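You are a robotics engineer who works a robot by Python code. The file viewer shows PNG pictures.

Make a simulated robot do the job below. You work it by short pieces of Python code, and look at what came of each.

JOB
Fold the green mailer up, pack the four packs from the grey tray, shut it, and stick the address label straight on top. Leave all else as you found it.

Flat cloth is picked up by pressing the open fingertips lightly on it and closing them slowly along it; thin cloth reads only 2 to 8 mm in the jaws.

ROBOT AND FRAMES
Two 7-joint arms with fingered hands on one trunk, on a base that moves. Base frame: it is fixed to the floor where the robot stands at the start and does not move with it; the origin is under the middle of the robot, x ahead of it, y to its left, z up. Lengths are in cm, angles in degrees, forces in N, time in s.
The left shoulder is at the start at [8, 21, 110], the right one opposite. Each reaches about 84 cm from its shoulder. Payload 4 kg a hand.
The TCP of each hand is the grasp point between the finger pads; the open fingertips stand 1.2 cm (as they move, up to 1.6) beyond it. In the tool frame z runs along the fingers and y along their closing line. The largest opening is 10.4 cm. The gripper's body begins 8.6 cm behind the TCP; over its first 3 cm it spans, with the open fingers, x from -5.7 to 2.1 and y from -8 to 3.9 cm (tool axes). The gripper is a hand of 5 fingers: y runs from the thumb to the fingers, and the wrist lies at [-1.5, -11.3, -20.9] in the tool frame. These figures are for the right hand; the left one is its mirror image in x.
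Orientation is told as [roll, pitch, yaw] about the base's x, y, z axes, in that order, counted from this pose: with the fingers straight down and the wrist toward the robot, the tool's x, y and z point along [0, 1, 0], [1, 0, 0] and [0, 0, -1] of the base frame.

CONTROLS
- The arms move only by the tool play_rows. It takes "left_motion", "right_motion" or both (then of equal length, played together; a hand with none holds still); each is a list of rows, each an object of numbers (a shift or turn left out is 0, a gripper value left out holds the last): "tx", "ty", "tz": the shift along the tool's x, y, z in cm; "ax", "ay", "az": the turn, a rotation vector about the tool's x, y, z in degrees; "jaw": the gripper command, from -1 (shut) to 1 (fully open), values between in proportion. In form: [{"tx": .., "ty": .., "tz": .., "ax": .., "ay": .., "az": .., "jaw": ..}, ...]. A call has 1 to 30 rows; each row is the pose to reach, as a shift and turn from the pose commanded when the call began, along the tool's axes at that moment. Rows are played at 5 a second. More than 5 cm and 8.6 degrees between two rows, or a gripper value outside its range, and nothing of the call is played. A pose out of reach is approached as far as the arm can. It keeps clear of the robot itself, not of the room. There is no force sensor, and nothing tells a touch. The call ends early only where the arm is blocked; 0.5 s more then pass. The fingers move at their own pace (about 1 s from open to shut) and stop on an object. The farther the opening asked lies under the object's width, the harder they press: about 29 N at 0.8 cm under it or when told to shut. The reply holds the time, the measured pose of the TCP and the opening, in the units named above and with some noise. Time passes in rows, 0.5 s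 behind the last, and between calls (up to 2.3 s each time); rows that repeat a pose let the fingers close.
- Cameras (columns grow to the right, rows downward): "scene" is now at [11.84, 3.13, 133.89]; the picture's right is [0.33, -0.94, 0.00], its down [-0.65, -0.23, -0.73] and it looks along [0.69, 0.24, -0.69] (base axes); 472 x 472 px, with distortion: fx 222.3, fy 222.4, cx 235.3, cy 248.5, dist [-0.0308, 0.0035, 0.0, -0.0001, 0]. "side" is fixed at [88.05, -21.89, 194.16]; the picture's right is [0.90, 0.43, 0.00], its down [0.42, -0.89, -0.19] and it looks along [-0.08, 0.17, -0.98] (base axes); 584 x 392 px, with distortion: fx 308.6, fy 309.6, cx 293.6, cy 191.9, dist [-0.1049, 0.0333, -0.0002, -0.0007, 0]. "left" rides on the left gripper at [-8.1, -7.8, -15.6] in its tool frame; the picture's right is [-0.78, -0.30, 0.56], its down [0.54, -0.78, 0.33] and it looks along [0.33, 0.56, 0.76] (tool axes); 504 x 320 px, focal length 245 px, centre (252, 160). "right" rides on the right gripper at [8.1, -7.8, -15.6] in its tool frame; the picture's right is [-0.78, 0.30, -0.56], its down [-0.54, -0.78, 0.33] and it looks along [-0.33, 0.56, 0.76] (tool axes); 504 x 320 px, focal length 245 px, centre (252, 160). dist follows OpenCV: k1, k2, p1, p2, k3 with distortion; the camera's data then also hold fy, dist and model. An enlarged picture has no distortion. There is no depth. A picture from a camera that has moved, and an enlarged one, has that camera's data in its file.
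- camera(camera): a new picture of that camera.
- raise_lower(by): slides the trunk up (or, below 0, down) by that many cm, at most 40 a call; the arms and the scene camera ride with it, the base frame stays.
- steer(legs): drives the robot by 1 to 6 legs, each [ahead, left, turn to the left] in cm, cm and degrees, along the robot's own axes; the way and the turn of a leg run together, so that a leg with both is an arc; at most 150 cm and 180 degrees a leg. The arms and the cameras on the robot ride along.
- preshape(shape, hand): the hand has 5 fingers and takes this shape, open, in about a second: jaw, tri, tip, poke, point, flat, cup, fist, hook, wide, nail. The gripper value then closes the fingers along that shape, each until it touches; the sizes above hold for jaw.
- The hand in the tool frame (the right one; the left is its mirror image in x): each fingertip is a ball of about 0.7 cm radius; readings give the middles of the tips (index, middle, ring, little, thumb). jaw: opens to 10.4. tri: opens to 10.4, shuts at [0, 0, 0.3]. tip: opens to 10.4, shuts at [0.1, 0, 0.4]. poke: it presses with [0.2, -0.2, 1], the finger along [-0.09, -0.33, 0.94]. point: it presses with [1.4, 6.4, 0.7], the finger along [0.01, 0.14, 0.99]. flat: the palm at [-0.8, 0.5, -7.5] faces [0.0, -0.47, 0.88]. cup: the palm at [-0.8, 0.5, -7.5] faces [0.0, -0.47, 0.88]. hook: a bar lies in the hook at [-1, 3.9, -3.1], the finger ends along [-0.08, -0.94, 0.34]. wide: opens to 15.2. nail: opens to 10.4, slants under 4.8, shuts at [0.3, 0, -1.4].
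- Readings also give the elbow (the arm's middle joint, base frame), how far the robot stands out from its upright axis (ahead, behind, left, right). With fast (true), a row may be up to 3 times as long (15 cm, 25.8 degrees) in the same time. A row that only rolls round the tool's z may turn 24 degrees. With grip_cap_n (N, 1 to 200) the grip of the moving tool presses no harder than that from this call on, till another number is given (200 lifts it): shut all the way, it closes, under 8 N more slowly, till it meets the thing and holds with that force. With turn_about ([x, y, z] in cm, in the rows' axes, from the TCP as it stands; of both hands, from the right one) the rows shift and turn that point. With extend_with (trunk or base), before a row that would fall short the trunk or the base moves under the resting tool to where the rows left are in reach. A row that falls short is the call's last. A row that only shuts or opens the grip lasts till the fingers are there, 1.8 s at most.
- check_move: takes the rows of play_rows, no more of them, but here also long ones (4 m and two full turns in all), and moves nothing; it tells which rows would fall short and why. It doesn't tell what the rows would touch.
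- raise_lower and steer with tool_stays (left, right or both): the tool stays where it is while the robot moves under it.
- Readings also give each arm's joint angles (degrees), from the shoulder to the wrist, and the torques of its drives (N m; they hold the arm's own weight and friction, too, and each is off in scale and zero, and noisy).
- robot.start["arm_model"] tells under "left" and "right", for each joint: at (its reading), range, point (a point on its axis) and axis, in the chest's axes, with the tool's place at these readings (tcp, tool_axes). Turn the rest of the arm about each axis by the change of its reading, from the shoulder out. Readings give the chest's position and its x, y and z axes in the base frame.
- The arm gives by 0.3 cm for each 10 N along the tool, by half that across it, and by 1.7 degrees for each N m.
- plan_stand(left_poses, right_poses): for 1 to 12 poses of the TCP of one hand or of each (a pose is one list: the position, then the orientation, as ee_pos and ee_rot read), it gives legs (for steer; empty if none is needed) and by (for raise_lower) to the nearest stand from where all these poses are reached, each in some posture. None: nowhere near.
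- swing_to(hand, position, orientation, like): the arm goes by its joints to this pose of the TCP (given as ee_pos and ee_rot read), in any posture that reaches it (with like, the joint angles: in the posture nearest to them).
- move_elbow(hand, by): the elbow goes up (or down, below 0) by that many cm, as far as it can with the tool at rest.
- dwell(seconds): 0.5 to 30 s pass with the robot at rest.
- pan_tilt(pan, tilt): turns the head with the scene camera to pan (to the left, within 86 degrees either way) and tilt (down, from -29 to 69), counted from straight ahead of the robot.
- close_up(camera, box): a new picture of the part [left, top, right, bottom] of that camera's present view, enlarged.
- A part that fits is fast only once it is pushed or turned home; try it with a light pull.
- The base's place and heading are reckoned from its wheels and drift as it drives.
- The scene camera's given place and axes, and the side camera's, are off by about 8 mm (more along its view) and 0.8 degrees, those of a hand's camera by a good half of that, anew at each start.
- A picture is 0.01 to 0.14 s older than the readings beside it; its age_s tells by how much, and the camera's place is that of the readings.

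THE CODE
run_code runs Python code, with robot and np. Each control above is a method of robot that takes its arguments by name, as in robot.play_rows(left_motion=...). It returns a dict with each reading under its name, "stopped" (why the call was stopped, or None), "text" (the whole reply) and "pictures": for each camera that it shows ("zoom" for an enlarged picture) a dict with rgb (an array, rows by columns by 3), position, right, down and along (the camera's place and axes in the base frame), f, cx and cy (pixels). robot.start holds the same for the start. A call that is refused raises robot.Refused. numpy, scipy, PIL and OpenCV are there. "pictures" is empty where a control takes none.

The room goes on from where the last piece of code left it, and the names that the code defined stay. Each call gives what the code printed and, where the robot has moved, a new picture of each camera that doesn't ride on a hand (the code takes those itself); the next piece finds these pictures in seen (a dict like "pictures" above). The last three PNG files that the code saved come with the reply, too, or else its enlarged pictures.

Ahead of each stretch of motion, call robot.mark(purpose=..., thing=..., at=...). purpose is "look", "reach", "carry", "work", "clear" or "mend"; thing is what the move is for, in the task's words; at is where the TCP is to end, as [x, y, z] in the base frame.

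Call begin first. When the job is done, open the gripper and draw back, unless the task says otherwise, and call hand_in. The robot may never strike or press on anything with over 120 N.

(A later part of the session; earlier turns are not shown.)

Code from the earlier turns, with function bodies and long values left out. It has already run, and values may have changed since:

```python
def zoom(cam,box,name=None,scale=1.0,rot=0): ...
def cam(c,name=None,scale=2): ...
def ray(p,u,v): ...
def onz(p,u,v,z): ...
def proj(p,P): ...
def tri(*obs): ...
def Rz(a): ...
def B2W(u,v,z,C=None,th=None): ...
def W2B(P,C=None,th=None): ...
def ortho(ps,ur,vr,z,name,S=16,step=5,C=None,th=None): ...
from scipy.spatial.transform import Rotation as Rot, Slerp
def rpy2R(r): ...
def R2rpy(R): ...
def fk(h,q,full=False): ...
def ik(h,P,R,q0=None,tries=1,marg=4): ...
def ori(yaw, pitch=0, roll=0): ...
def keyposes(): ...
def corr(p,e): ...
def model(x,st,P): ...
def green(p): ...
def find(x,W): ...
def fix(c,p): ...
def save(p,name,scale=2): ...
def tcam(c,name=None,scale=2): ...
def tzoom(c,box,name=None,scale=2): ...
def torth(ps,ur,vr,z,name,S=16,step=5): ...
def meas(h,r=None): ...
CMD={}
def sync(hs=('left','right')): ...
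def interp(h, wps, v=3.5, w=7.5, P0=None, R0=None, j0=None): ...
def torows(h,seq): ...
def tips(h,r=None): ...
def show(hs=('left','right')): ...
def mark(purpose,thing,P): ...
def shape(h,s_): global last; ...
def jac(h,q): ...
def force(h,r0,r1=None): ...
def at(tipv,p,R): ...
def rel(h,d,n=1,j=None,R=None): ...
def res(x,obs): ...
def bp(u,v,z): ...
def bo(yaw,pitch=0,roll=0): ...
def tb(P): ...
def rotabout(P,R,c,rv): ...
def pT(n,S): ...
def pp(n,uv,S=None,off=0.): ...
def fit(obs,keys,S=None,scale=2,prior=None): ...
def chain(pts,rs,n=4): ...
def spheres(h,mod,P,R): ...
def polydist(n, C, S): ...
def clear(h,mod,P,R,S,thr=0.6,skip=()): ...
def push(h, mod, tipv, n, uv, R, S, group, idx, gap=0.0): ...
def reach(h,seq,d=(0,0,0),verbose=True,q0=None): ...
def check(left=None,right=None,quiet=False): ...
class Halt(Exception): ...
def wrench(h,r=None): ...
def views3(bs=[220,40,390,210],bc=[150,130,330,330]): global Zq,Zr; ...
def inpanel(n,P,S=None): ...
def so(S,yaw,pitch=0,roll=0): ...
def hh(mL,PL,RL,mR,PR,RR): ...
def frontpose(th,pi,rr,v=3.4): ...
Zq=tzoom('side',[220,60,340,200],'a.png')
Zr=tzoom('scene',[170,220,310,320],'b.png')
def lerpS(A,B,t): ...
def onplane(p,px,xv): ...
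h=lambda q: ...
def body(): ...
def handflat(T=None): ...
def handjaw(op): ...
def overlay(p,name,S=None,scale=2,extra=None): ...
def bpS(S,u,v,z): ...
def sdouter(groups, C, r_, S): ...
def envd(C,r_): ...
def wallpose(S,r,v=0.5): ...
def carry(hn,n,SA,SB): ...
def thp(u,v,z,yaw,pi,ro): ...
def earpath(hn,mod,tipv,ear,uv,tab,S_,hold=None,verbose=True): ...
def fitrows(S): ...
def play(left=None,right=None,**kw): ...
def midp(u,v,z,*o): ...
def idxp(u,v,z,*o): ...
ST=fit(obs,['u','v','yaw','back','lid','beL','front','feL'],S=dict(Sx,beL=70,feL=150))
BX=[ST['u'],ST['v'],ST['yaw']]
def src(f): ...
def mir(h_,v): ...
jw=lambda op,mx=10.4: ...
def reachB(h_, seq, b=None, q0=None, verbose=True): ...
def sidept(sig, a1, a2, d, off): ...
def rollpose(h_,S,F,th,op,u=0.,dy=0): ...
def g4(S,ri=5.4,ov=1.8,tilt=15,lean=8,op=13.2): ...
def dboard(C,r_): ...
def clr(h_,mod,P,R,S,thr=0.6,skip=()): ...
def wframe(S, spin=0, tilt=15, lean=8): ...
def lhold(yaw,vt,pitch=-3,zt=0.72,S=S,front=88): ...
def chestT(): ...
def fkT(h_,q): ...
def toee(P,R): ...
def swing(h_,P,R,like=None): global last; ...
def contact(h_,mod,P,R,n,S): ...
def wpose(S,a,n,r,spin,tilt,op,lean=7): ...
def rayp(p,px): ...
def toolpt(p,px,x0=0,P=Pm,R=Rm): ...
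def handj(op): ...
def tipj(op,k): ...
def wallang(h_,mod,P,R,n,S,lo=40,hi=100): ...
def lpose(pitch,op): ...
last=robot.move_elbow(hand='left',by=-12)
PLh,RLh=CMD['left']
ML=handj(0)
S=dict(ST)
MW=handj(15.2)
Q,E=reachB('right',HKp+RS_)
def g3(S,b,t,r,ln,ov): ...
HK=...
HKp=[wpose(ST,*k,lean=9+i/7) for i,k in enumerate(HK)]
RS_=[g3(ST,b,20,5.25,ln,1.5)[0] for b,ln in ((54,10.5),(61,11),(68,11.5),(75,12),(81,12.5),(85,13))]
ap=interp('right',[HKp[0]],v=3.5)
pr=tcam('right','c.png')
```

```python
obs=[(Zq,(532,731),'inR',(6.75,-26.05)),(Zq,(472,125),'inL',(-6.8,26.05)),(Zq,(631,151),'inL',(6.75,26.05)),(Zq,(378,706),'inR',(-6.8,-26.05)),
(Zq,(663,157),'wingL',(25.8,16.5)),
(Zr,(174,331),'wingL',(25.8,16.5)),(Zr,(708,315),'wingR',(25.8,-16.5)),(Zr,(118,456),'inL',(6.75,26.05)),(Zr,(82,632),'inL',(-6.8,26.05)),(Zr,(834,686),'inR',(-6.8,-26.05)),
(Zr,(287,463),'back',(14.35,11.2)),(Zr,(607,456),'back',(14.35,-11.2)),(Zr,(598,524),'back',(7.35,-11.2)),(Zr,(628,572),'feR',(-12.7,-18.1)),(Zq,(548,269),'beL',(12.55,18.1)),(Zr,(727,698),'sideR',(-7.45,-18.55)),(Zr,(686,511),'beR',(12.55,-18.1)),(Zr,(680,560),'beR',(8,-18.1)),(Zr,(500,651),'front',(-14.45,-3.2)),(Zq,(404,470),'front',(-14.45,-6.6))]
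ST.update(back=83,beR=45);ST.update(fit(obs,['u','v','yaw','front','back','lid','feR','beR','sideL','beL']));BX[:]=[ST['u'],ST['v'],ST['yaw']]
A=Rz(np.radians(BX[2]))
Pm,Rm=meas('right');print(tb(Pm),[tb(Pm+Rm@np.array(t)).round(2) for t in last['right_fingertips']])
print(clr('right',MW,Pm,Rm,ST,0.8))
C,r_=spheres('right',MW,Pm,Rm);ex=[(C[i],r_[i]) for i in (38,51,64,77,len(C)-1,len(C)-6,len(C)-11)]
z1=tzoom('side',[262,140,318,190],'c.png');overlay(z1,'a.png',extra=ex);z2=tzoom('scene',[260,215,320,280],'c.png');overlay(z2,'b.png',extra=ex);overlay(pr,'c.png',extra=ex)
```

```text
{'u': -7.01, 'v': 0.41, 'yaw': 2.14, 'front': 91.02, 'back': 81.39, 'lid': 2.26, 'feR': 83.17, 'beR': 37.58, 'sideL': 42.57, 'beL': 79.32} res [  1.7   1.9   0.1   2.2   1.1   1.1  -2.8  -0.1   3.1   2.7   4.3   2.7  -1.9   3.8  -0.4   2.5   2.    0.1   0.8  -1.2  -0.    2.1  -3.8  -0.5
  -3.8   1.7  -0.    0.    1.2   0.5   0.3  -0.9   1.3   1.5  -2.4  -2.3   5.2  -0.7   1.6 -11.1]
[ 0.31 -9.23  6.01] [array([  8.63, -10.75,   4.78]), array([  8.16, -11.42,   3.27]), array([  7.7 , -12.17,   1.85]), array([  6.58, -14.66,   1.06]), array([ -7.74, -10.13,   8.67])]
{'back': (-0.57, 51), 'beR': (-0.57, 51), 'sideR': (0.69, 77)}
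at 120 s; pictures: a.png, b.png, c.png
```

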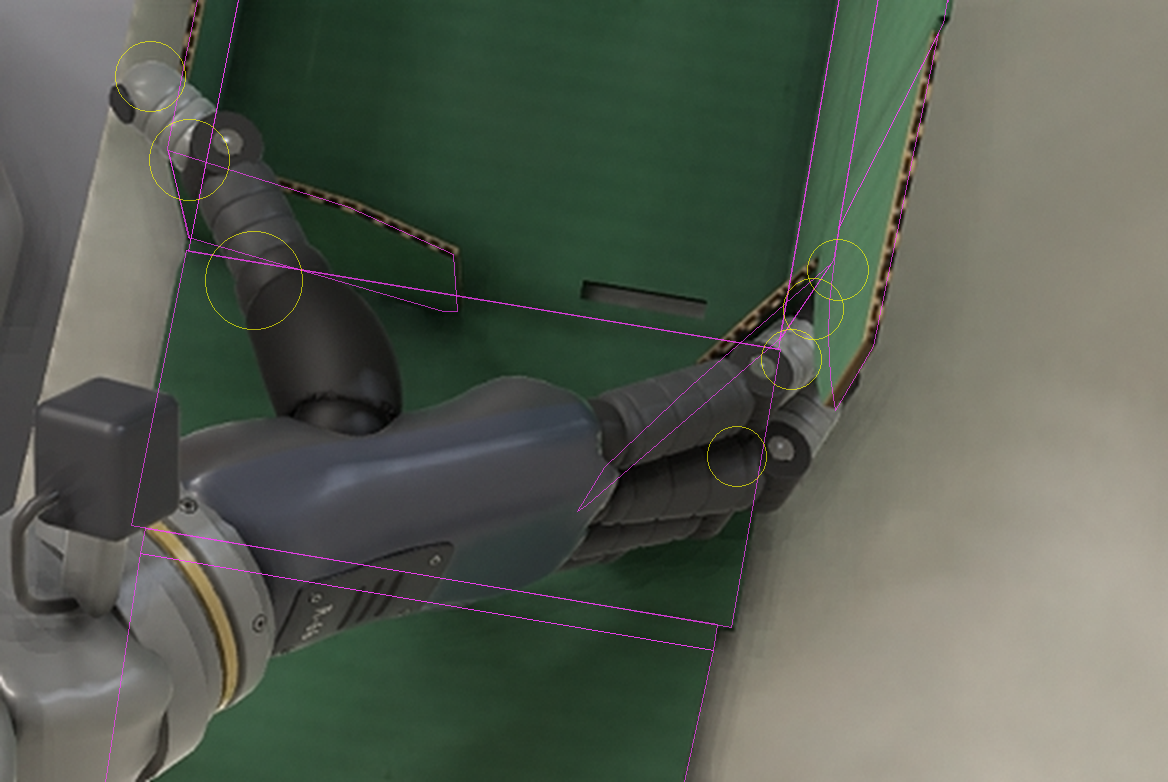

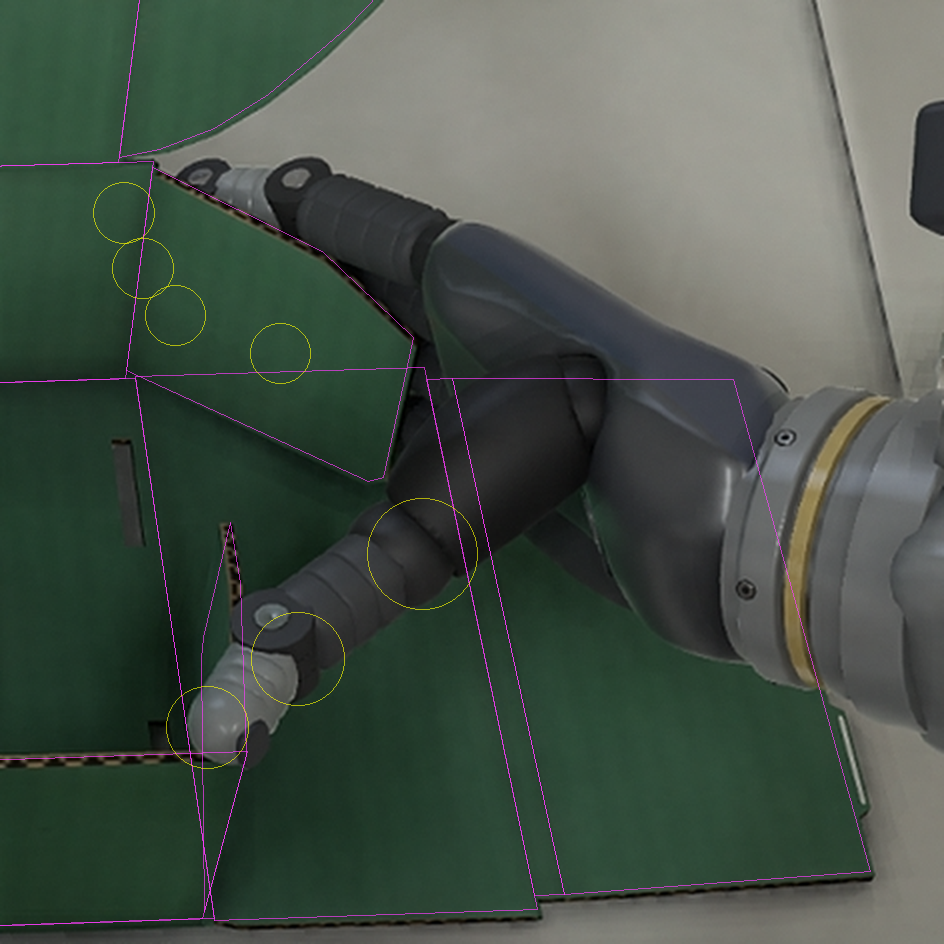

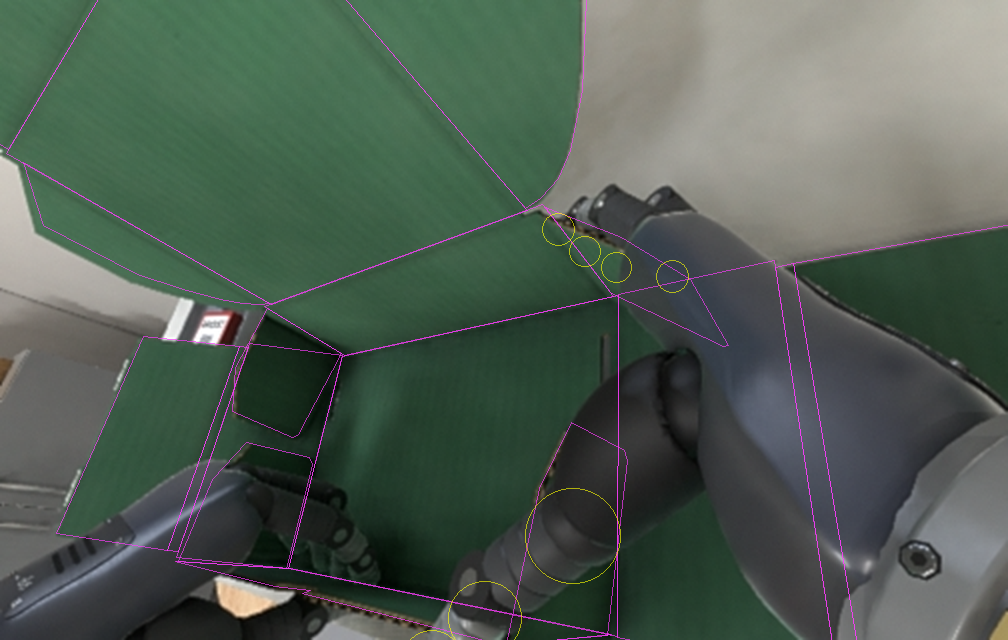

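```python
Pr,Rr=CMD['right'];c=Pr+Rr@tipj(15.2,'i')
P1,R1=rotabout(Pr,Rr,c,np.array([0,0,-4.]))
P1=P1+A@[-0.33,0.1,0]
ax=A@np.array([0,1.,0])
P2,R2=rotabout(P1,R1,c,-ax*5.6)
print(tb(P1+R1@tipj(15.2,'t')),tb(P2+R2@tipj(15.2,'t')),tb(P2+R2@tipj(15.2,'i')))
assert tb(P2+R2@tipj(15.2,'t'))[2]<7.6 and tb(P1+R1@tipj(15.2,'t'))[1]>-9.6
mark('work','green mailer: hold front and back wall upright',P2)
r0=last
play(right=interp('right',[(P1,R1,1),(P2,R2,1,2)]))
print(last['right_fingertips'],force('right',r0))
Pm,Rm=meas('right');print([tb(Pm+Rm@np.array(t)).round(2) for t in last['right_fingertips']])
views3()
z1=tzoom('side',[262,140,318,190],'c.png')
```

```text
[-8.07 -8.88  8.83] [-8.36 -8.88  7.2 ] [  8.1  -10.57   4.99]
right pos [-6.52 -8.22 85.68] err [ 0.25 -0.13  0.03] rerr [-0.46  0.3   0.03] w 15.22 
   q [-36.1  14.8  61.7  79.9  55.3 -73.7  -0.8] tq [-1.05  5.78 -2.14  4.81  0.72 -1.03 -0.41]
[[0.57, 8.21, -1.49], [-1.15, 8.33, -1.28], [-2.78, 8.38, -1.65], [-4.47, 7.74, -3.69], [0.28, -8.36, -1.43]] [ 1.68 -1.13  3.  ]
[array([  8.22, -10.83,   5.02]), array([  8.01, -11.2 ,   3.34]), array([  7.72, -12.07,   1.94]), array([  6.64, -14.45,   1.16]), array([-8.04, -8.9 ,  7.53])]
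at 121 s; pictures: scene, side, a.png, b.png, c.png
```

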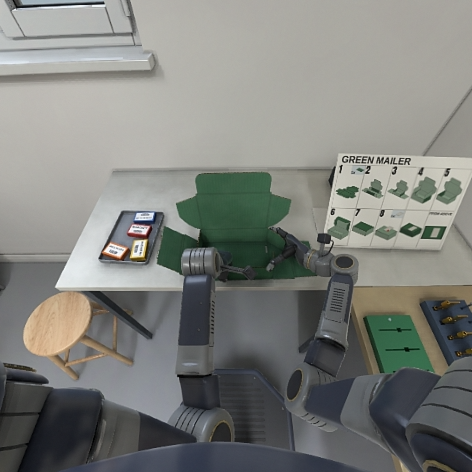

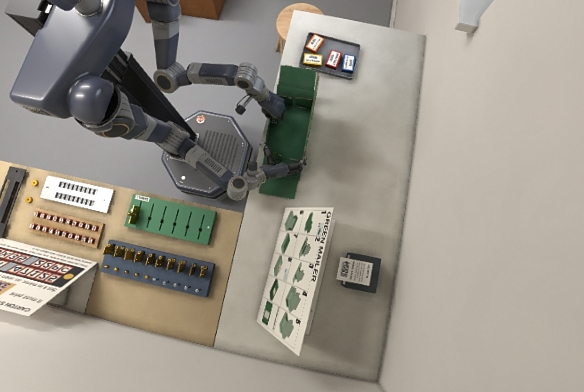

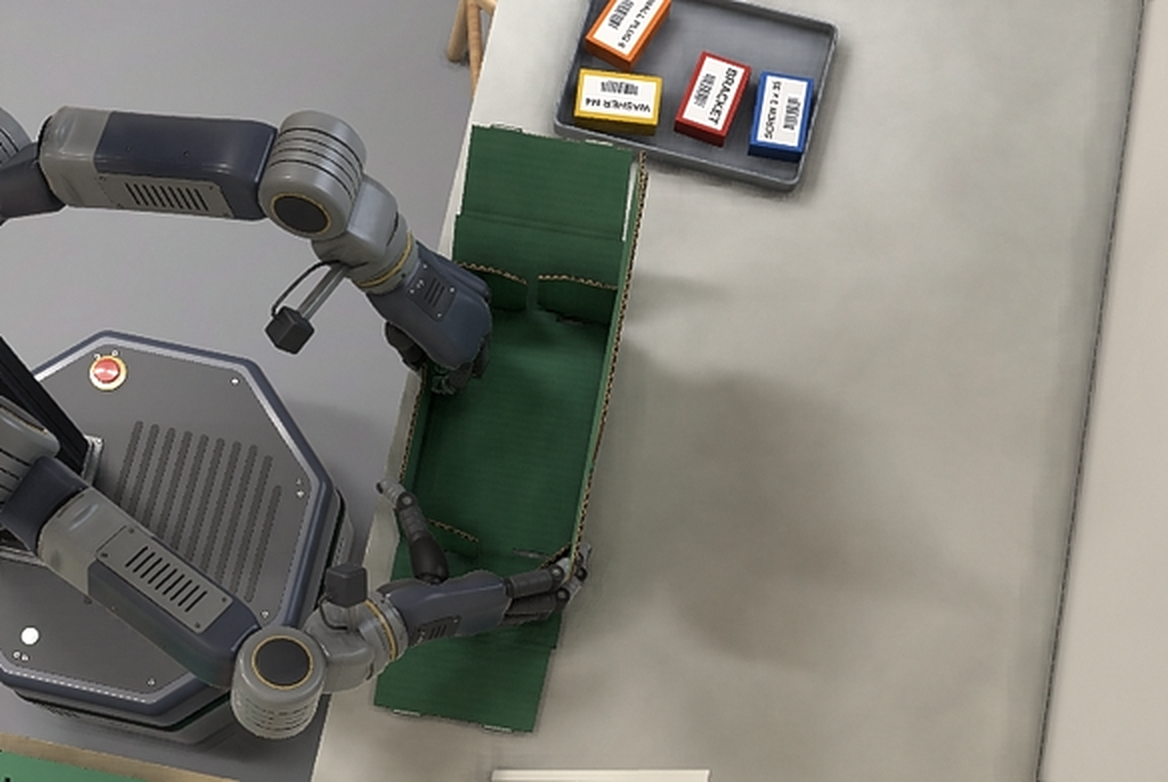

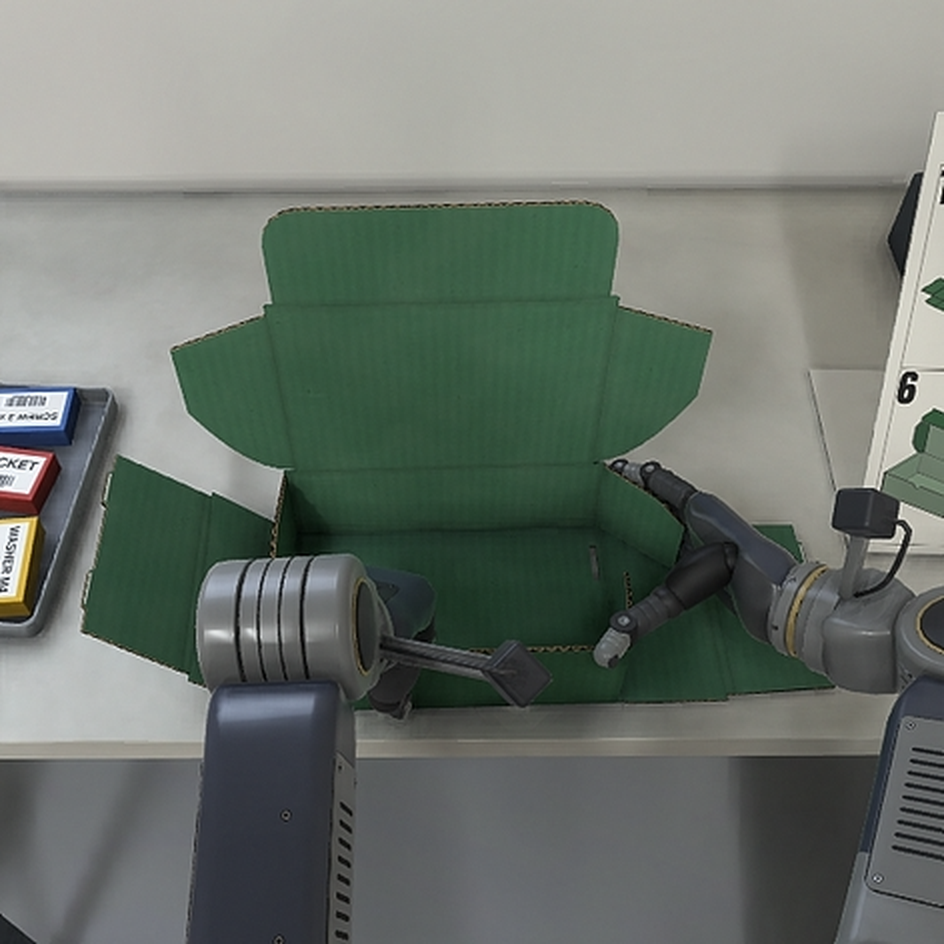

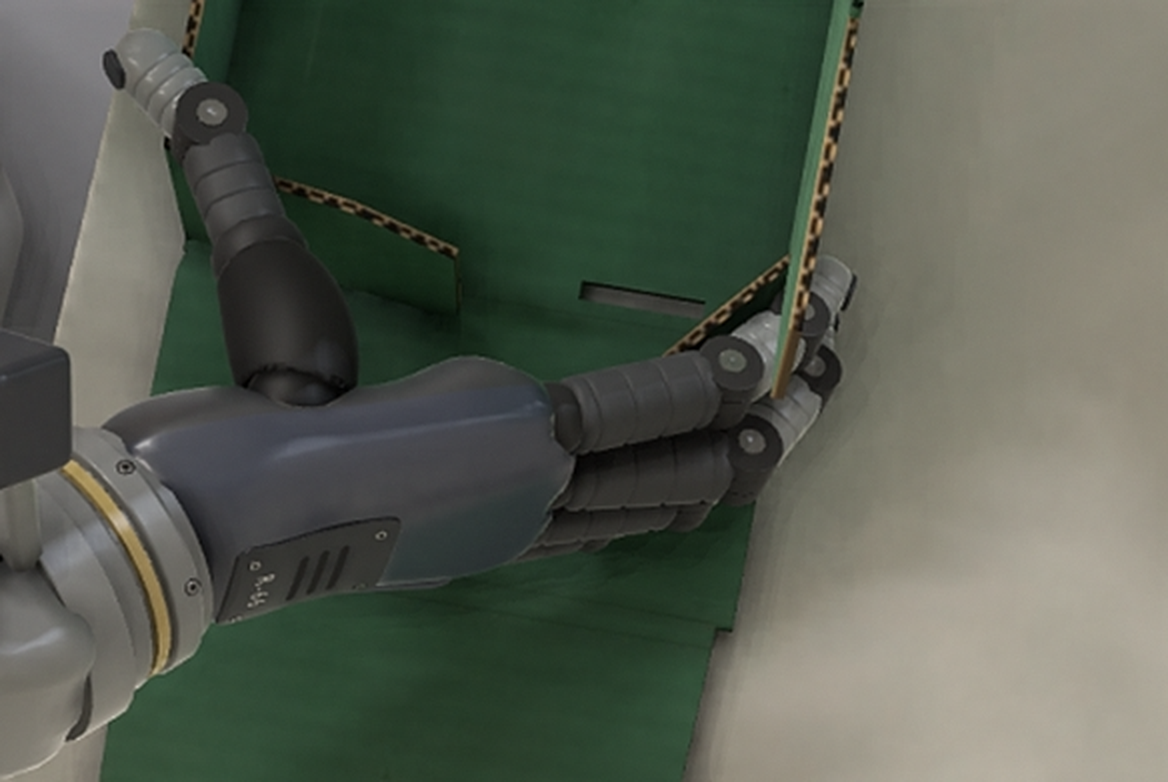

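```python
obs=[(Zr,(170,349),'wingL',(25.8,16.5)),(Zr,(712,331),'wingR',(25.8,-16.5)),(Zr,(285,472),'back',(14.35,11.2)),(Zr,(608,463),'back',(14.35,-11.2)),(Zq,(539,275),'beL',(12.55,18.1)),(Zq,(618,288),'back',(14.35,11.2)),(z1,(797,335),'wingR',(25.8,-16.5)),(z1,(778,396),'wingR',(20.6,-16.5)),(z1,(790,258),'back',(14.35,-11.2)),(z1,(166,145),'front',(-14.45,-11.2)),(Zq,(525,279),'feL',(-12.7,18.1))]
ST.update(fit(obs,['front','back','lid','beL','feL']))
def rollrow(h_,S,sig,psi,d,th,op=None,u=-0.1,dy=0,wt=12.35):
    sg=1 if h_=='left' else -1;k='L' if sg>0 else 'R'
    F=sidept(sig,psi/2,psi/2,d,0.82)
    if op is None: op=(wt-F[0]-0.1*np.sin(np.radians(th)))/np.cos(np.radians(th))-1.49
    S2=dict(S,**{'side'+k:sig,'rim'+k:psi/2,'in'+k:psi/2});R=so(S,-sg*(90-dy),th);mod=handj(op)
    P=push(h_,mod,mir(h_,tipj(op,'m')),'in'+k,(u,sg*(19.2+d)),R,S2,['in'+k],np.arange(26,78))
    return (P,R,jw(op)),S2,op
RA=[(44,2,5.6,42,4.5),(54,3,5.5,42,4.5),(66,4,5.4,41,4.5),(78,6,5.3,40,4.5),(89,12,5.1,40,4.5),(90,32,4.9,40,4.9),(90,54,4.7,40,5.3),(90,76,4.5,37,None),(90,98,4.5,30,None)]
RB=[(90,116,4.5,23,None),(90,133,4.4,16,None),(90,148,4.3,10,None),(90,160,4.2,5,None),(90,170,4.1,2,None)]
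for k in RA+RB:
    x,S2,op=rollrow('left',ST,*k);print(k,round(op,2),tb(x[0]+x[1]@tipj(op,'t')).round(1),clr('left',handj(op),x[0],x[1],S2,0.7))
```

```text
{'front': 90.57, 'back': 89.28, 'lid': -2.57, 'beL': 80.92, 'feL': 85.38} res [ 4.7  0.9 -1.7  3.5  0.9  2.8 -3.5  2.   0.2  0.1 -0.6  1.6  1.4 -3.2 -0.9  2.9  2.2 -4.9 -0.8  3.5  0.8  0.1]
(44, 2, 5.6, 42, 4.5) 4.5 [-1.2 26.4  4.4] {'inL': (0.01, 48), 'tray': (0.5, 91)}
(54, 3, 5.5, 42, 4.5) 4.5 [-1.2 24.4  6.3] {'inL': (-0.02, 48)}
(66, 4, 5.4, 41, 4.5) 4.5 [-1.2 21.8  7.9] {'inL': (0.0, 38)}
(78, 6, 5.3, 40, 4.5) 4.5 [-1.2 19.1  8.9] {'inL': (-0.0, 38)}
(89, 12, 5.1, 40, 4.5) 4.5 [-1.2 16.   9. ] {'inL': (0.0, 38)}
(90, 32, 4.9, 40, 4.9) 4.9 [-1.2 14.3  8.2] {'inL': (-0.0, 38)}
(90, 54, 4.7, 40, 5.3) 5.3 [-1.2 13.1  6.7] {'inL': (-0.0, 38)}
(90, 76, 4.5, 37, None) 5.28 [-1.2 12.4  5.4] {'feL': (-0.25, 93), 'sideL': (0.0, 93), 'inL': (0.0, 38)}
(90, 98, 4.5, 30, None) 5.34 [-1.2 12.4  4.3] {'feL': (-0.25, 93), 'sideL': (0.0, 93), 'inL': (-0.0, 38)}
(90, 116, 4.5, 23, None) 4.83 [-1.2 12.4  3.7] {'feL': (-0.25, 93), 'sideL': (0.0, 93), 'inL': (0.0, 38)}
(90, 133, 4.4, 16, None) 3.97 [-1.2 12.4  3.5] {'feL': (-0.25, 93), 'sideL': (0.0, 93), 'inL': (-0.0, 38)}
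(90, 148, 4.3, 10, None) 3.06 [-1.2 12.4  3.3] {'feL': (-0.25, 93), 'sideL': (-0.0, 93), 'inL': (0.0, 38)}
(90, 160, 4.2, 5, None) 2.26 [-1.2 12.4  3.2] {'feL': (-0.25, 93), 'sideL': (0.0, 93), 'inL': (-0.0, 38)}
(90, 170, 4.1, 2, None) 1.58 [-1.2 12.4  3.2] {'feL': (-0.25, 93), 'sideL': (0.0, 93), 'inL': (-0.0, 38)}
at 121 s; pictures: none, as the robot has not moved
```

```python
RA=[(44,2,5.7,42,3.2),(54,3,5.6,42,3.2),(66,4,5.5,41,3.2),(78,6,5.3,40,3.6),(89,12,5.1,40,4.1),(90,32,4.9,40,4.7),(90,54,4.7,40,5.3),(90,76,4.5,37,5.3),(90,98,4.5,30,5.3)]
RAp=[rollrow('left',ST,*k)[0] for k in RA]
Pl,Rl=CMD['left'];j3=jw(3.2);R_=RAp[0][1]
def slerp(Ra,Rb,t): return Ra@Rot.from_rotvec(Rot.from_matrix(Ra.T@Rb).as_rotvec()*t).as_matrix()
PS0=RAp[0][0]+R_@[0,-0.9,0];PS1=PS0+R_@[0,-0.3,-3.0]
rel_=[(Pl+[0,0,0.6],Rl,-1.),(Pl+[0,0,0.7],Rl,j3),(Pl+[0,0,1.6],Rl,j3),(Pl+[0,0,5.2],Rl,j3)]
way=interp('left',[(Pl+[0,0.8,9.2],slerp(Rl,R_,0.08),j3),(bp(-5.5,12,13.8),slerp(Rl,R_,0.42),j3),(bp(-2.5,21,15),slerp(Rl,R_,0.78),j3),(PS1+A@[0,0.8,1.6],slerp(Rl,R_,0.96),j3),(PS1,R_,j3)],v=4.2,w=8.3,P0=rel_[-1][0],R0=Rl,j0=j3)
Pr,Rr=CMD['right'];c=Pr+Rr@tipj(15.2,'i');P2,R2=rotabout(Pr,Rr,c,-(A@np.array([0,1.,0]))*1.7)
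for x in rel_[2:]+way+[(PS0,R_,j3),RAp[0]]: print(tb(x[0]).round(1),clr('left',handj(3.2),x[0],x[1],dict(ST,rimL=1,inL=1),1.2),hh(handj(3.2),x[0],x[1],MW,P2,R2))
print(check(left=rel_+way+[(PS0,R_,j3)]+RAp))
```

```text
[-7.7  4.2  2.2] {'base': (0.79, 38), 'front': (0.92, 38), 'table': (0.99, 38)} 10.02
[-7.7  4.2  5.8] {'front': (0.88, 38)} 10.5
[-7.6  5.   9.8] {} 11.53
[-7.1  6.8 10.8] {} 13.33
[-6.6  8.5 11.8] {} 15.19
[-6.  10.3 12.8] {} 17.1
[-5.5 12.  13.8] {} 19.05
[-4.8 14.3 14.1] {} 21.3
[-4.  16.5 14.4] {} 23.58
[-3.3 18.8 14.7] {} 25.89
[-2.5 21.  15. ] {} 28.24
[-1.9 24.4 12.6] {} 30.96
[-1.2 27.7 10.1] {} 33.98
[-1.2 26.9  8.5] {} 33.07
[-1.2 24.7  6.5] {'inL': (0.51, 48), 'tray': (0.77, 91)} 30.76
[-1.2 24.   7.1] {'inL': (-0.28, 48)} 30.14
left hand would fall short: row 7, 8, 9, 10, 11, 12, 13, 14, 15, 16, 17, 18, 19, 20, 21, 22, 23, 24, 25, 26 (row 7: joint 1 at its end (1 is at the shoulder); short by 0.5 cm and 2.0 degrees; another posture of the arm reaches the last pose; with extend_with the robot looks for a place from which the rows are in reach)
left fingertips at the last pose, as now bent (base frame): [[62.4, 25.9, 86.7], [64.0, 26.7, 86.5], [65.7, 27.3, 86.8], [67.0, 28.1, 87.9], [62.5, 27.2, 86.3]]
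False
at 121 s; pictures: scene, side
```

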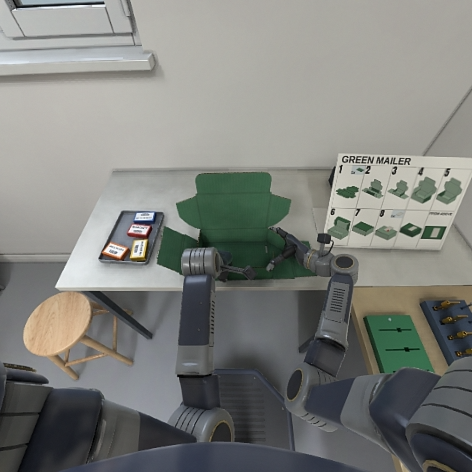

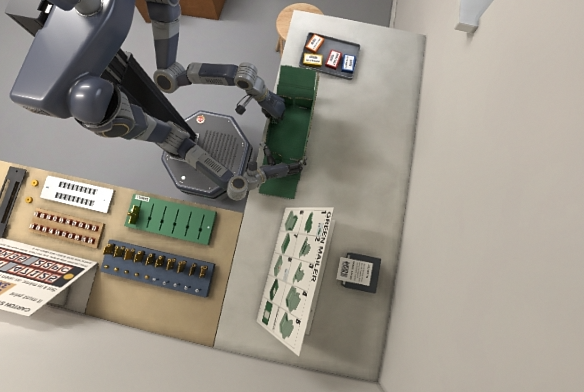

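```python
PS0=RAp[0][0]+R_@[0,-0.6,0];PS1=PS0+R_@[0,-0.2,-3.0]
def tryway(wps):
    w_=interp('left',wps,v=4.4,w=8.3,P0=rel_[-1][0],R0=Rl,j0=j3);seq=rel_+w_+[(PS0,R_,j3)]+RAp[:3]
    mn=min([99]+[v[0] for x in w_ for v in clr('left',handj(3.2),x[0],x[1],dict(ST,rimL=1,inL=1),3).values()])
    t=robot.check_move(left_motion=torows('left',seq[:30]))['text'];print(len(seq),mn,t.split('\n')[0][:200]);return w_
for a,b,c in [((-10.5,13,11),(-11,21,11.5),0.25),((-12,13,10.5),(-13,22,10.5),0.25),((-13,12,10.5),(-15,21,10),0.35)]:
    way=tryway([(Pl+[-0.3,0.8,9.0],Rl,j3),(bp(*a),slerp(Rl,R_,c*0.4),j3),(bp(*b),slerp(Rl,R_,c),j3),(bp(-7,27,11),slerp(Rl,R_,0.7),j3),(PS1,R_,j3)])
```

```text
22 0.58 left hand would fall short: row 8, 9, 10, 11, 12, 13, 14, 15, 16, 17, 18, 19, 20, 21, 22 (row 8: joint 1 at its end (1 is at the shoulder); short by 1.9 cm and 3.0 degrees; another posture of the arm 
24 1.04 every row is in reach
22 1.21 every row is in reach
at 121 s; pictures: scene, side
```

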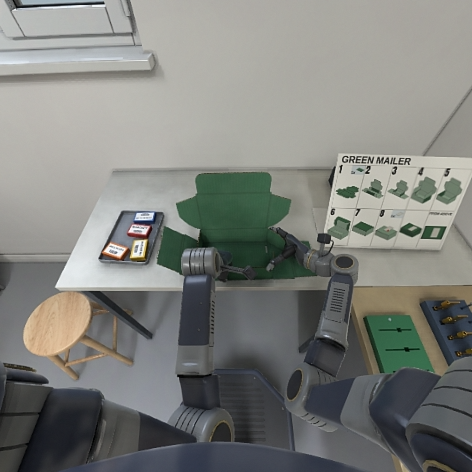

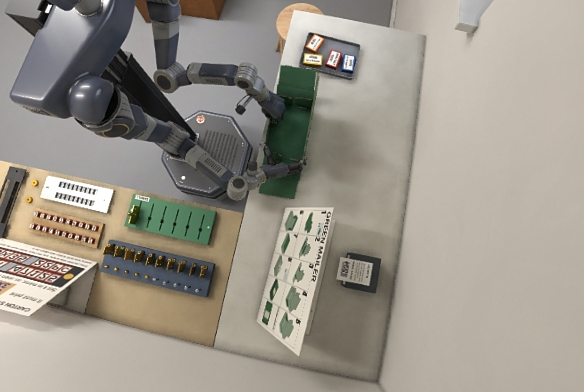

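```python
mark('reach','green mailer: left side panel',PS1)
r0=last
play(left=rel_+way,right=[(P2,R2,1.0)])
print(last['right_fingertips'],force('right',r0),last['left_elbow'])
views3()
z1=tzoom('side',[262,140,318,190],'c.png')
```

```text
left pos [-9.24 26.88 88.84] err [-0.05 -0.08 -0.26] rerr [-0.41  0.21  0.06] w 3.37 
   q [  49.2   48.8  -46.1   37.9  108.6 -106.8 -105.6] tq [-0.44 13.29  2.96  4.46  1.28 -0.43 -0.08]
right pos [-6.6  -8.2  85.91] err [ 0.18 -0.11  0.5 ] rerr [-0.1   1.16  0.24] w 15.21 
   q [-36.3  14.3  61.8  80.   56.7 -73.5  -1.6] tq [-0.39  2.79 -1.2   2.62 -0.86 -0.31 -1.16]
[[0.63, 8.31, -1.39], [-1.15, 8.33, -1.28], [-2.78, 8.38, -1.65], [-4.59, 7.77, -3.94], [0.06, -8.43, -1.52]] [-2.16  1.19  7.85] [28.67, 49.3, 101.3]
at 125 s; pictures: scene, side, a.png, b.png, c.png
```

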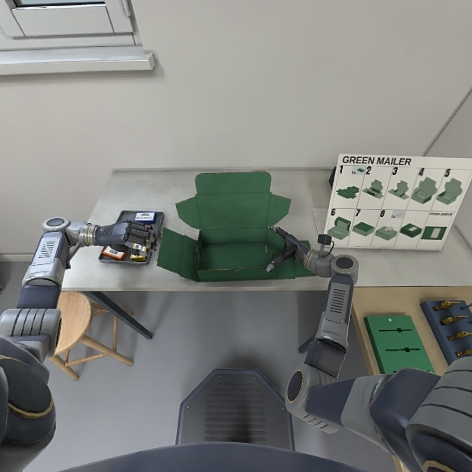

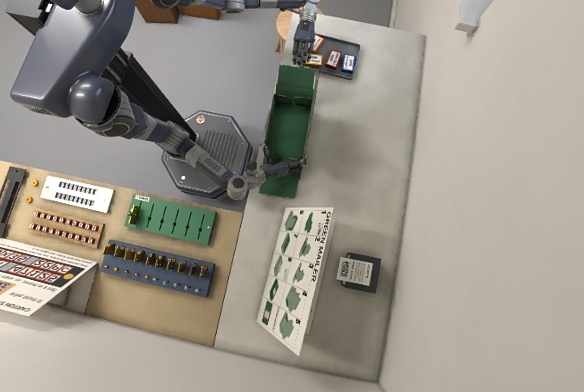

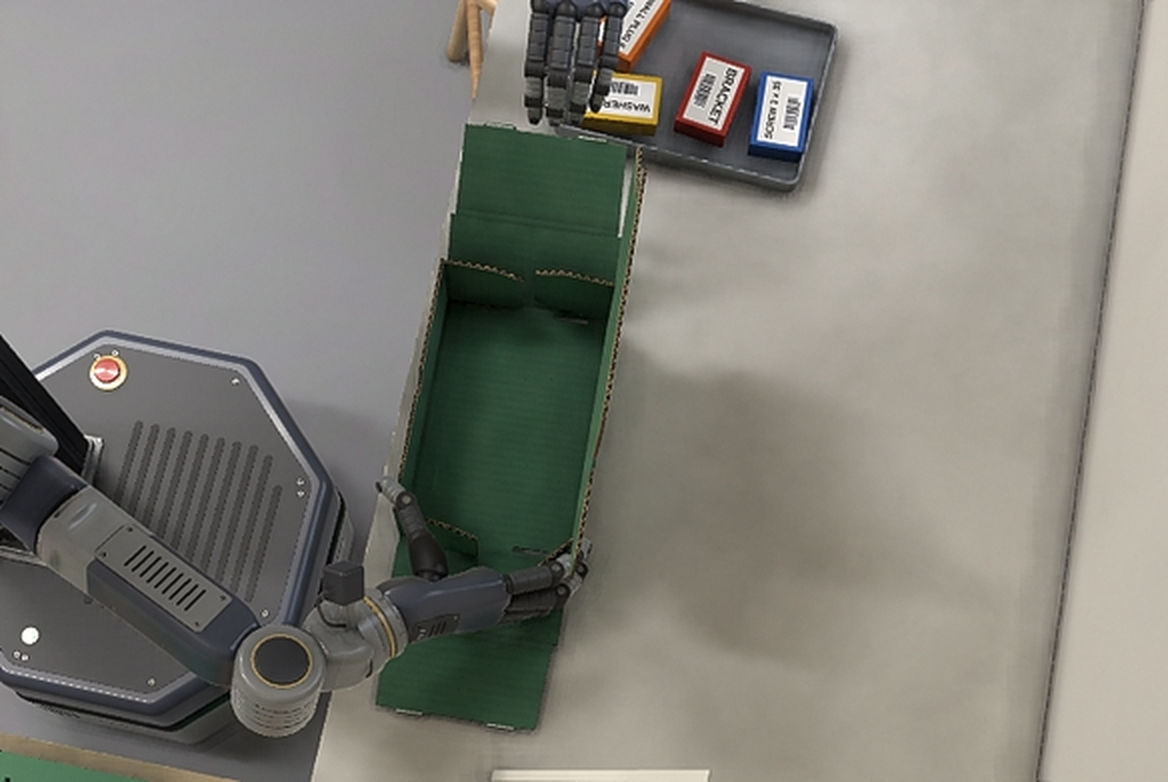

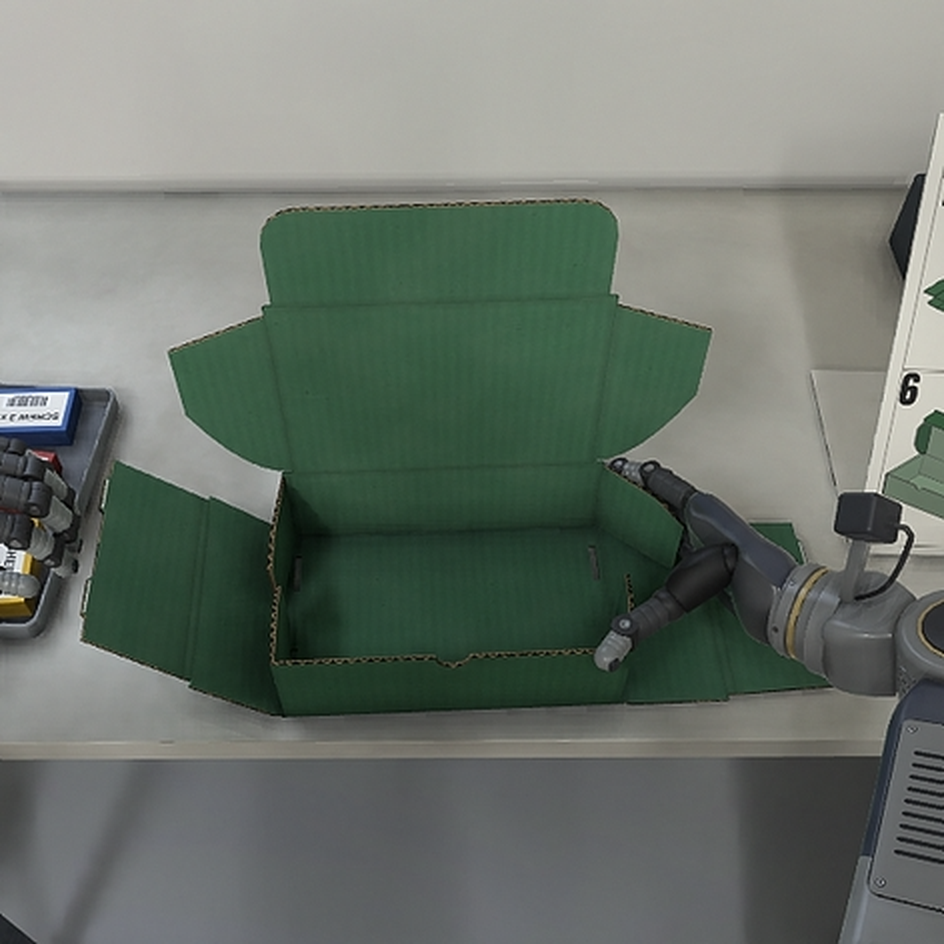

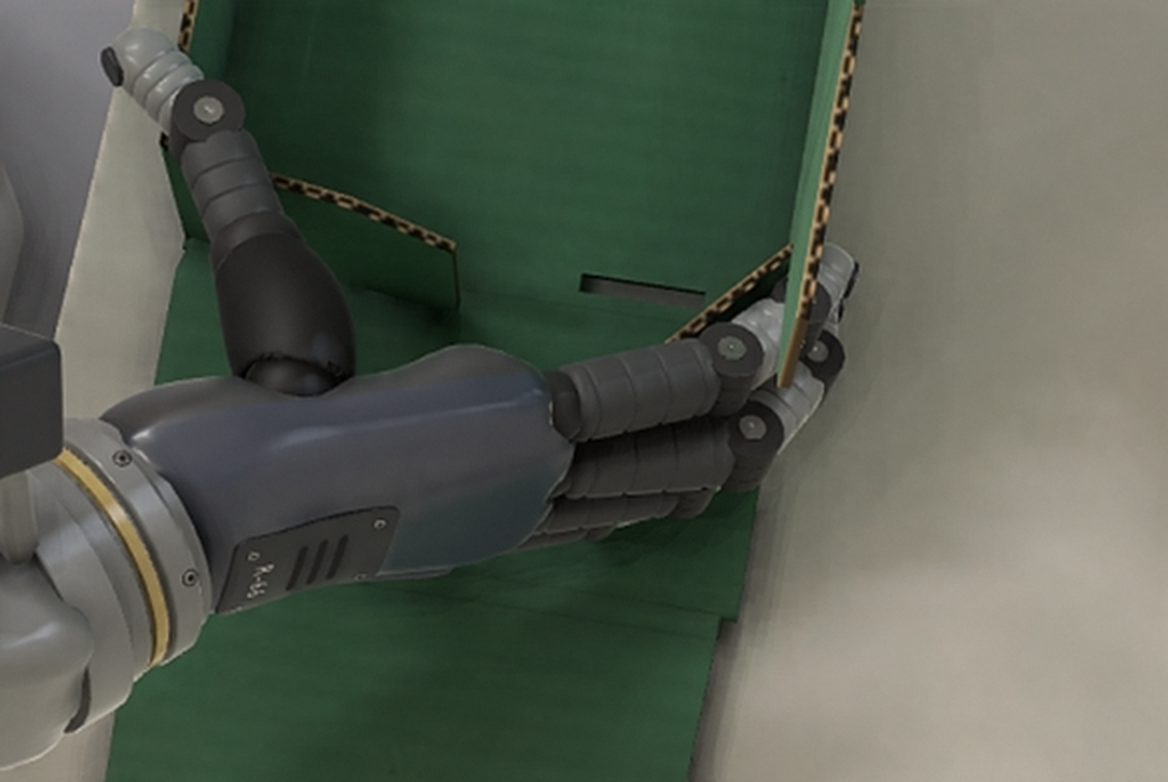

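```python
obs=[(Zq,(535,729),'inR',(6.75,-26.05)),(Zq,(467,123),'inL',(-6.8,26.05)),(Zq,(627,146),'inL',(6.75,26.05)),(Zq,(376,705),'inR',(-6.8,-26.05)),
(Zr,(167,352),'wingL',(25.8,16.5)),(Zr,(711,329),'wingR',(25.8,-16.5)),(Zr,(116,460),'inL',(6.75,26.05)),(Zr,(80,640),'inL',(-6.8,26.05)),
(Zr,(283,472),'back',(14.35,11.2)),(Zr,(608,462),'back',(14.35,-11.2)),(Zr,(273,663),'front',(-14.45,11.2)),(Zq,(443,262),'front',(-14.45,11.2)),(Zq,(615,285),'back',(14.35,11.2)),(Zq,(537,271),'beL',(12.55,18.1)),(Zq,(521,277),'feL',(-12.7,18.1)),(Zr,(282,714),'front',(-7.4,11.2)),(Zr,(727,697),'sideR',(-7.45,-18.55)),(Zq,(451,213),'sideL',(-7.45,18.55))]
ST.update(fit(obs,['u','v','yaw','front','back','lid','feL','beL','sideL']));BX[:]=[ST['u'],ST['v'],ST['yaw']];A=Rz(np.radians(BX[2]))
RAp=[rollrow('left',ST,*k)[0] for k in RA]
PS0=RAp[0][0]+R_@[0,-0.45,0]
seq=[(PS0+R_@[0,0,-1.2],RAp[0][1],j3),(PS0,RAp[0][1],j3)]+RAp
print([clr('left',handj(3.2),x[0],x[1],ST,1) for x in seq[:2]])
mark('work','green mailer: roll the left inner wall over',seq[-1][0])
r0=last
play(left=seq,grip_cap_n=14)
print(last['left_fingertips']);show(['right'])
views3()
pl=tcam('left','c.png')
```

```text
{'u': -7.21, 'v': 0.64, 'yaw': 2.73, 'front': 91.03, 'back': 86.85, 'lid': -0.45, 'feL': 86.0, 'beL': 81.62, 'sideL': 42.79} res [ 0.2  0.5  0.4  1.7  0.7  2.2  0.5 -0.9  4.7 -1.1 -4.5  3.4 -1.7  3.5  2.5 -1.5  0.2  3.8 -6.5  1.8 -1.2  0.1 -1.1 -2.6  2.8  1.1  1.4  0.5  2.1
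  0.2  4.9  2.1 -0.8  1.   1.4  1.9]
[{'inL': (0.63, 50)}, {'inL': (0.14, 48)}]
left pos [-8.84 10.36 86.81] err [0.01 0.28 0.25] rerr [-0.39 -0.28  0.23] w 5.61 
   q [ 42.7  37.4 -55.1  66.2  97.  -81.4 -86.9] tq [-2.24  7.57  1.16  5.43  1.18  0.16 -0.01]
[[-0.57, 3.59, 0.46], [1.12, 3.68, 0.42], [2.83, 3.16, 0.03], [4.26, 3.23, -1.15], [-0.01, -3.47, 0.33]]
right pos [-6.67 -8.07 86.02] err [0.1  0.02 0.61] rerr [-0.2   1.17  0.26] w 15.21 
   q [-36.3  14.4  61.8  80.1  56.6 -73.6  -1.4] tq [-0.41  2.71 -1.01  2.79 -0.94 -0.27 -1.12]
at 128 s; pictures: scene, side, a.png, b.png, c.png
```

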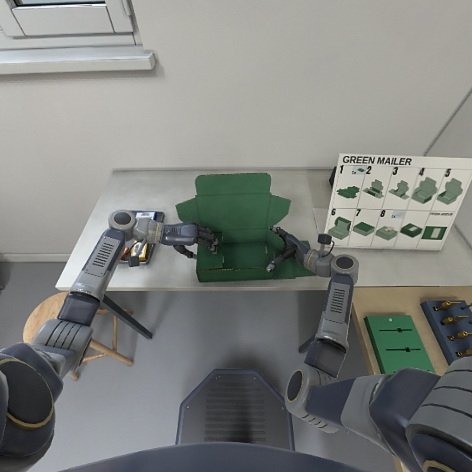

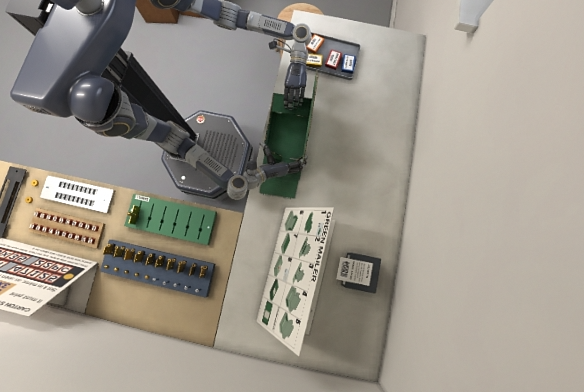

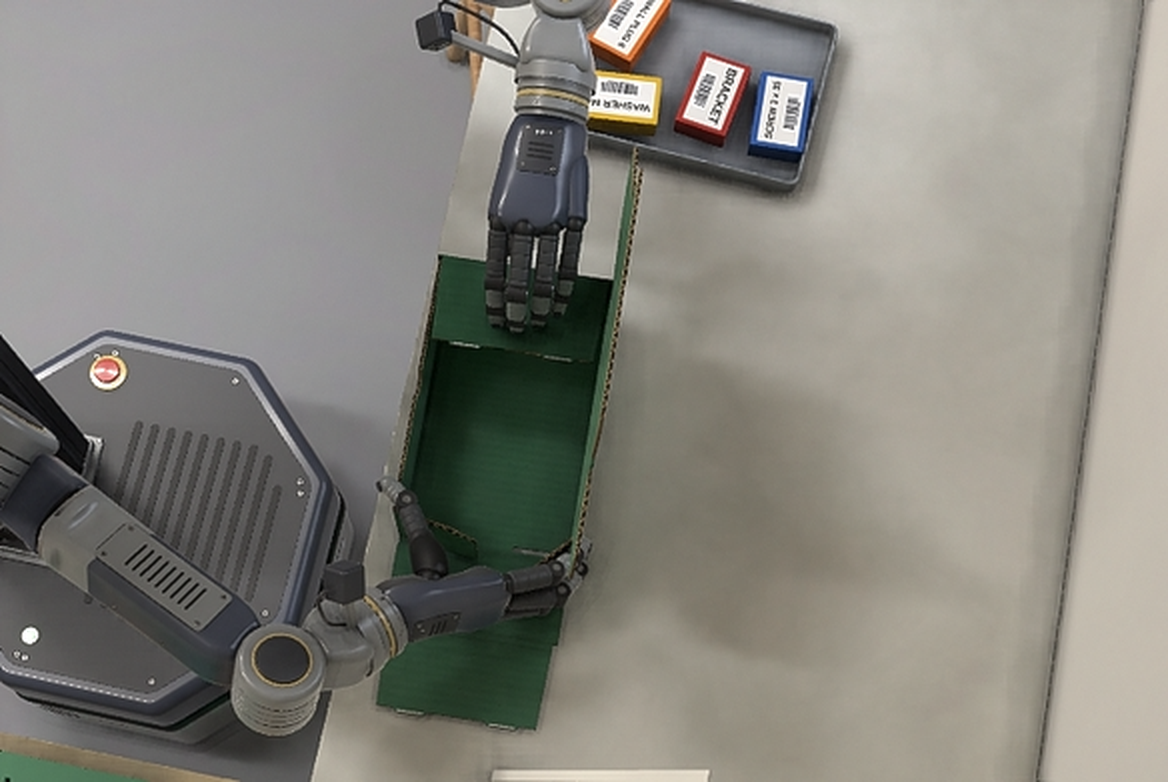

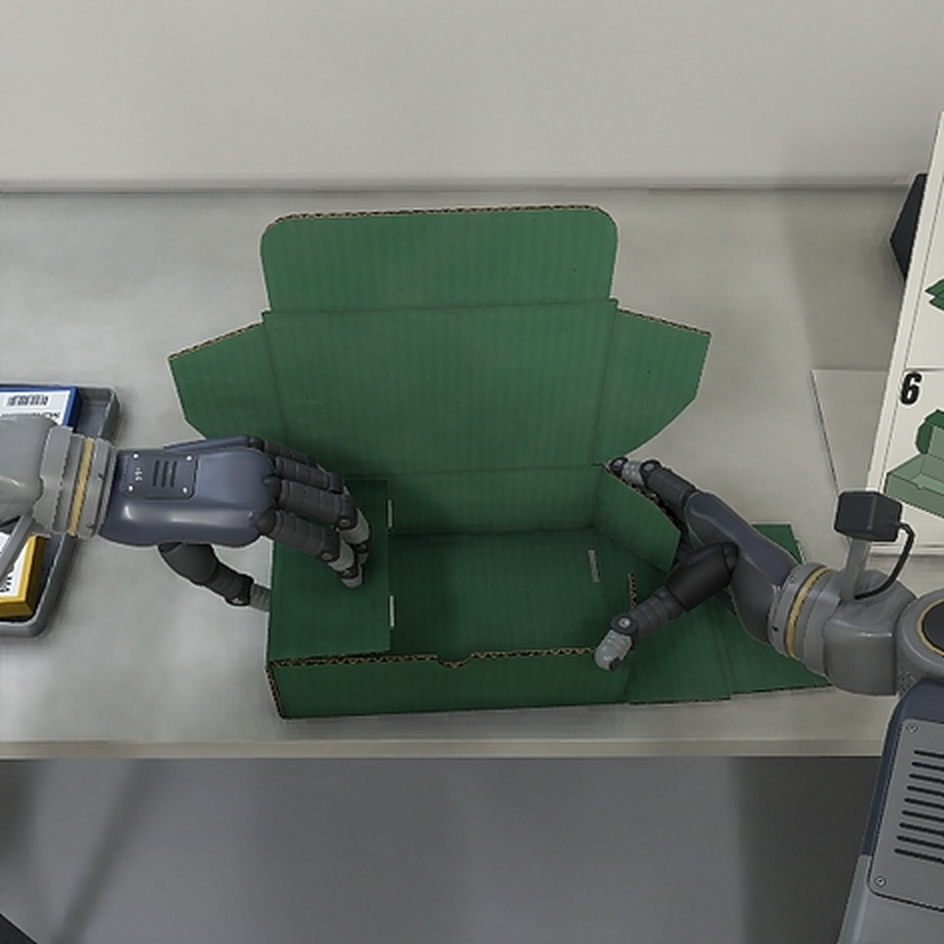

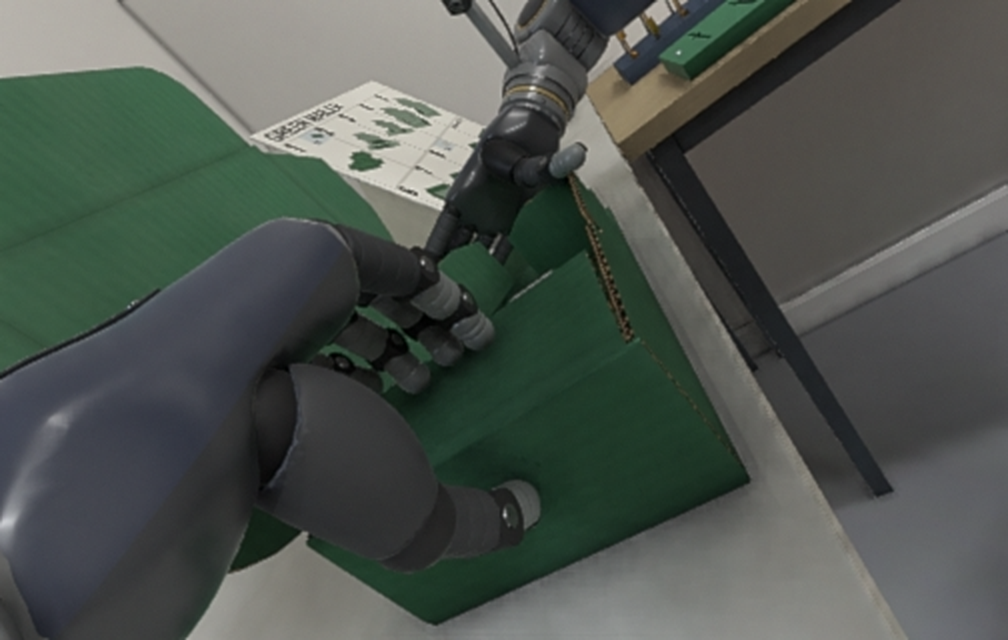

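```python
z1=tzoom('side',[275,90,320,125],'a.png')
z2=tzoom('scene',[192,255,228,287],'b.png')
z3=tzoom('left',[270,110,350,190],'c.png')
print(force('left',r0))
```

```text
[2.07 7.23 4.87]
at 128 s; pictures: a.png, b.png, c.png
```

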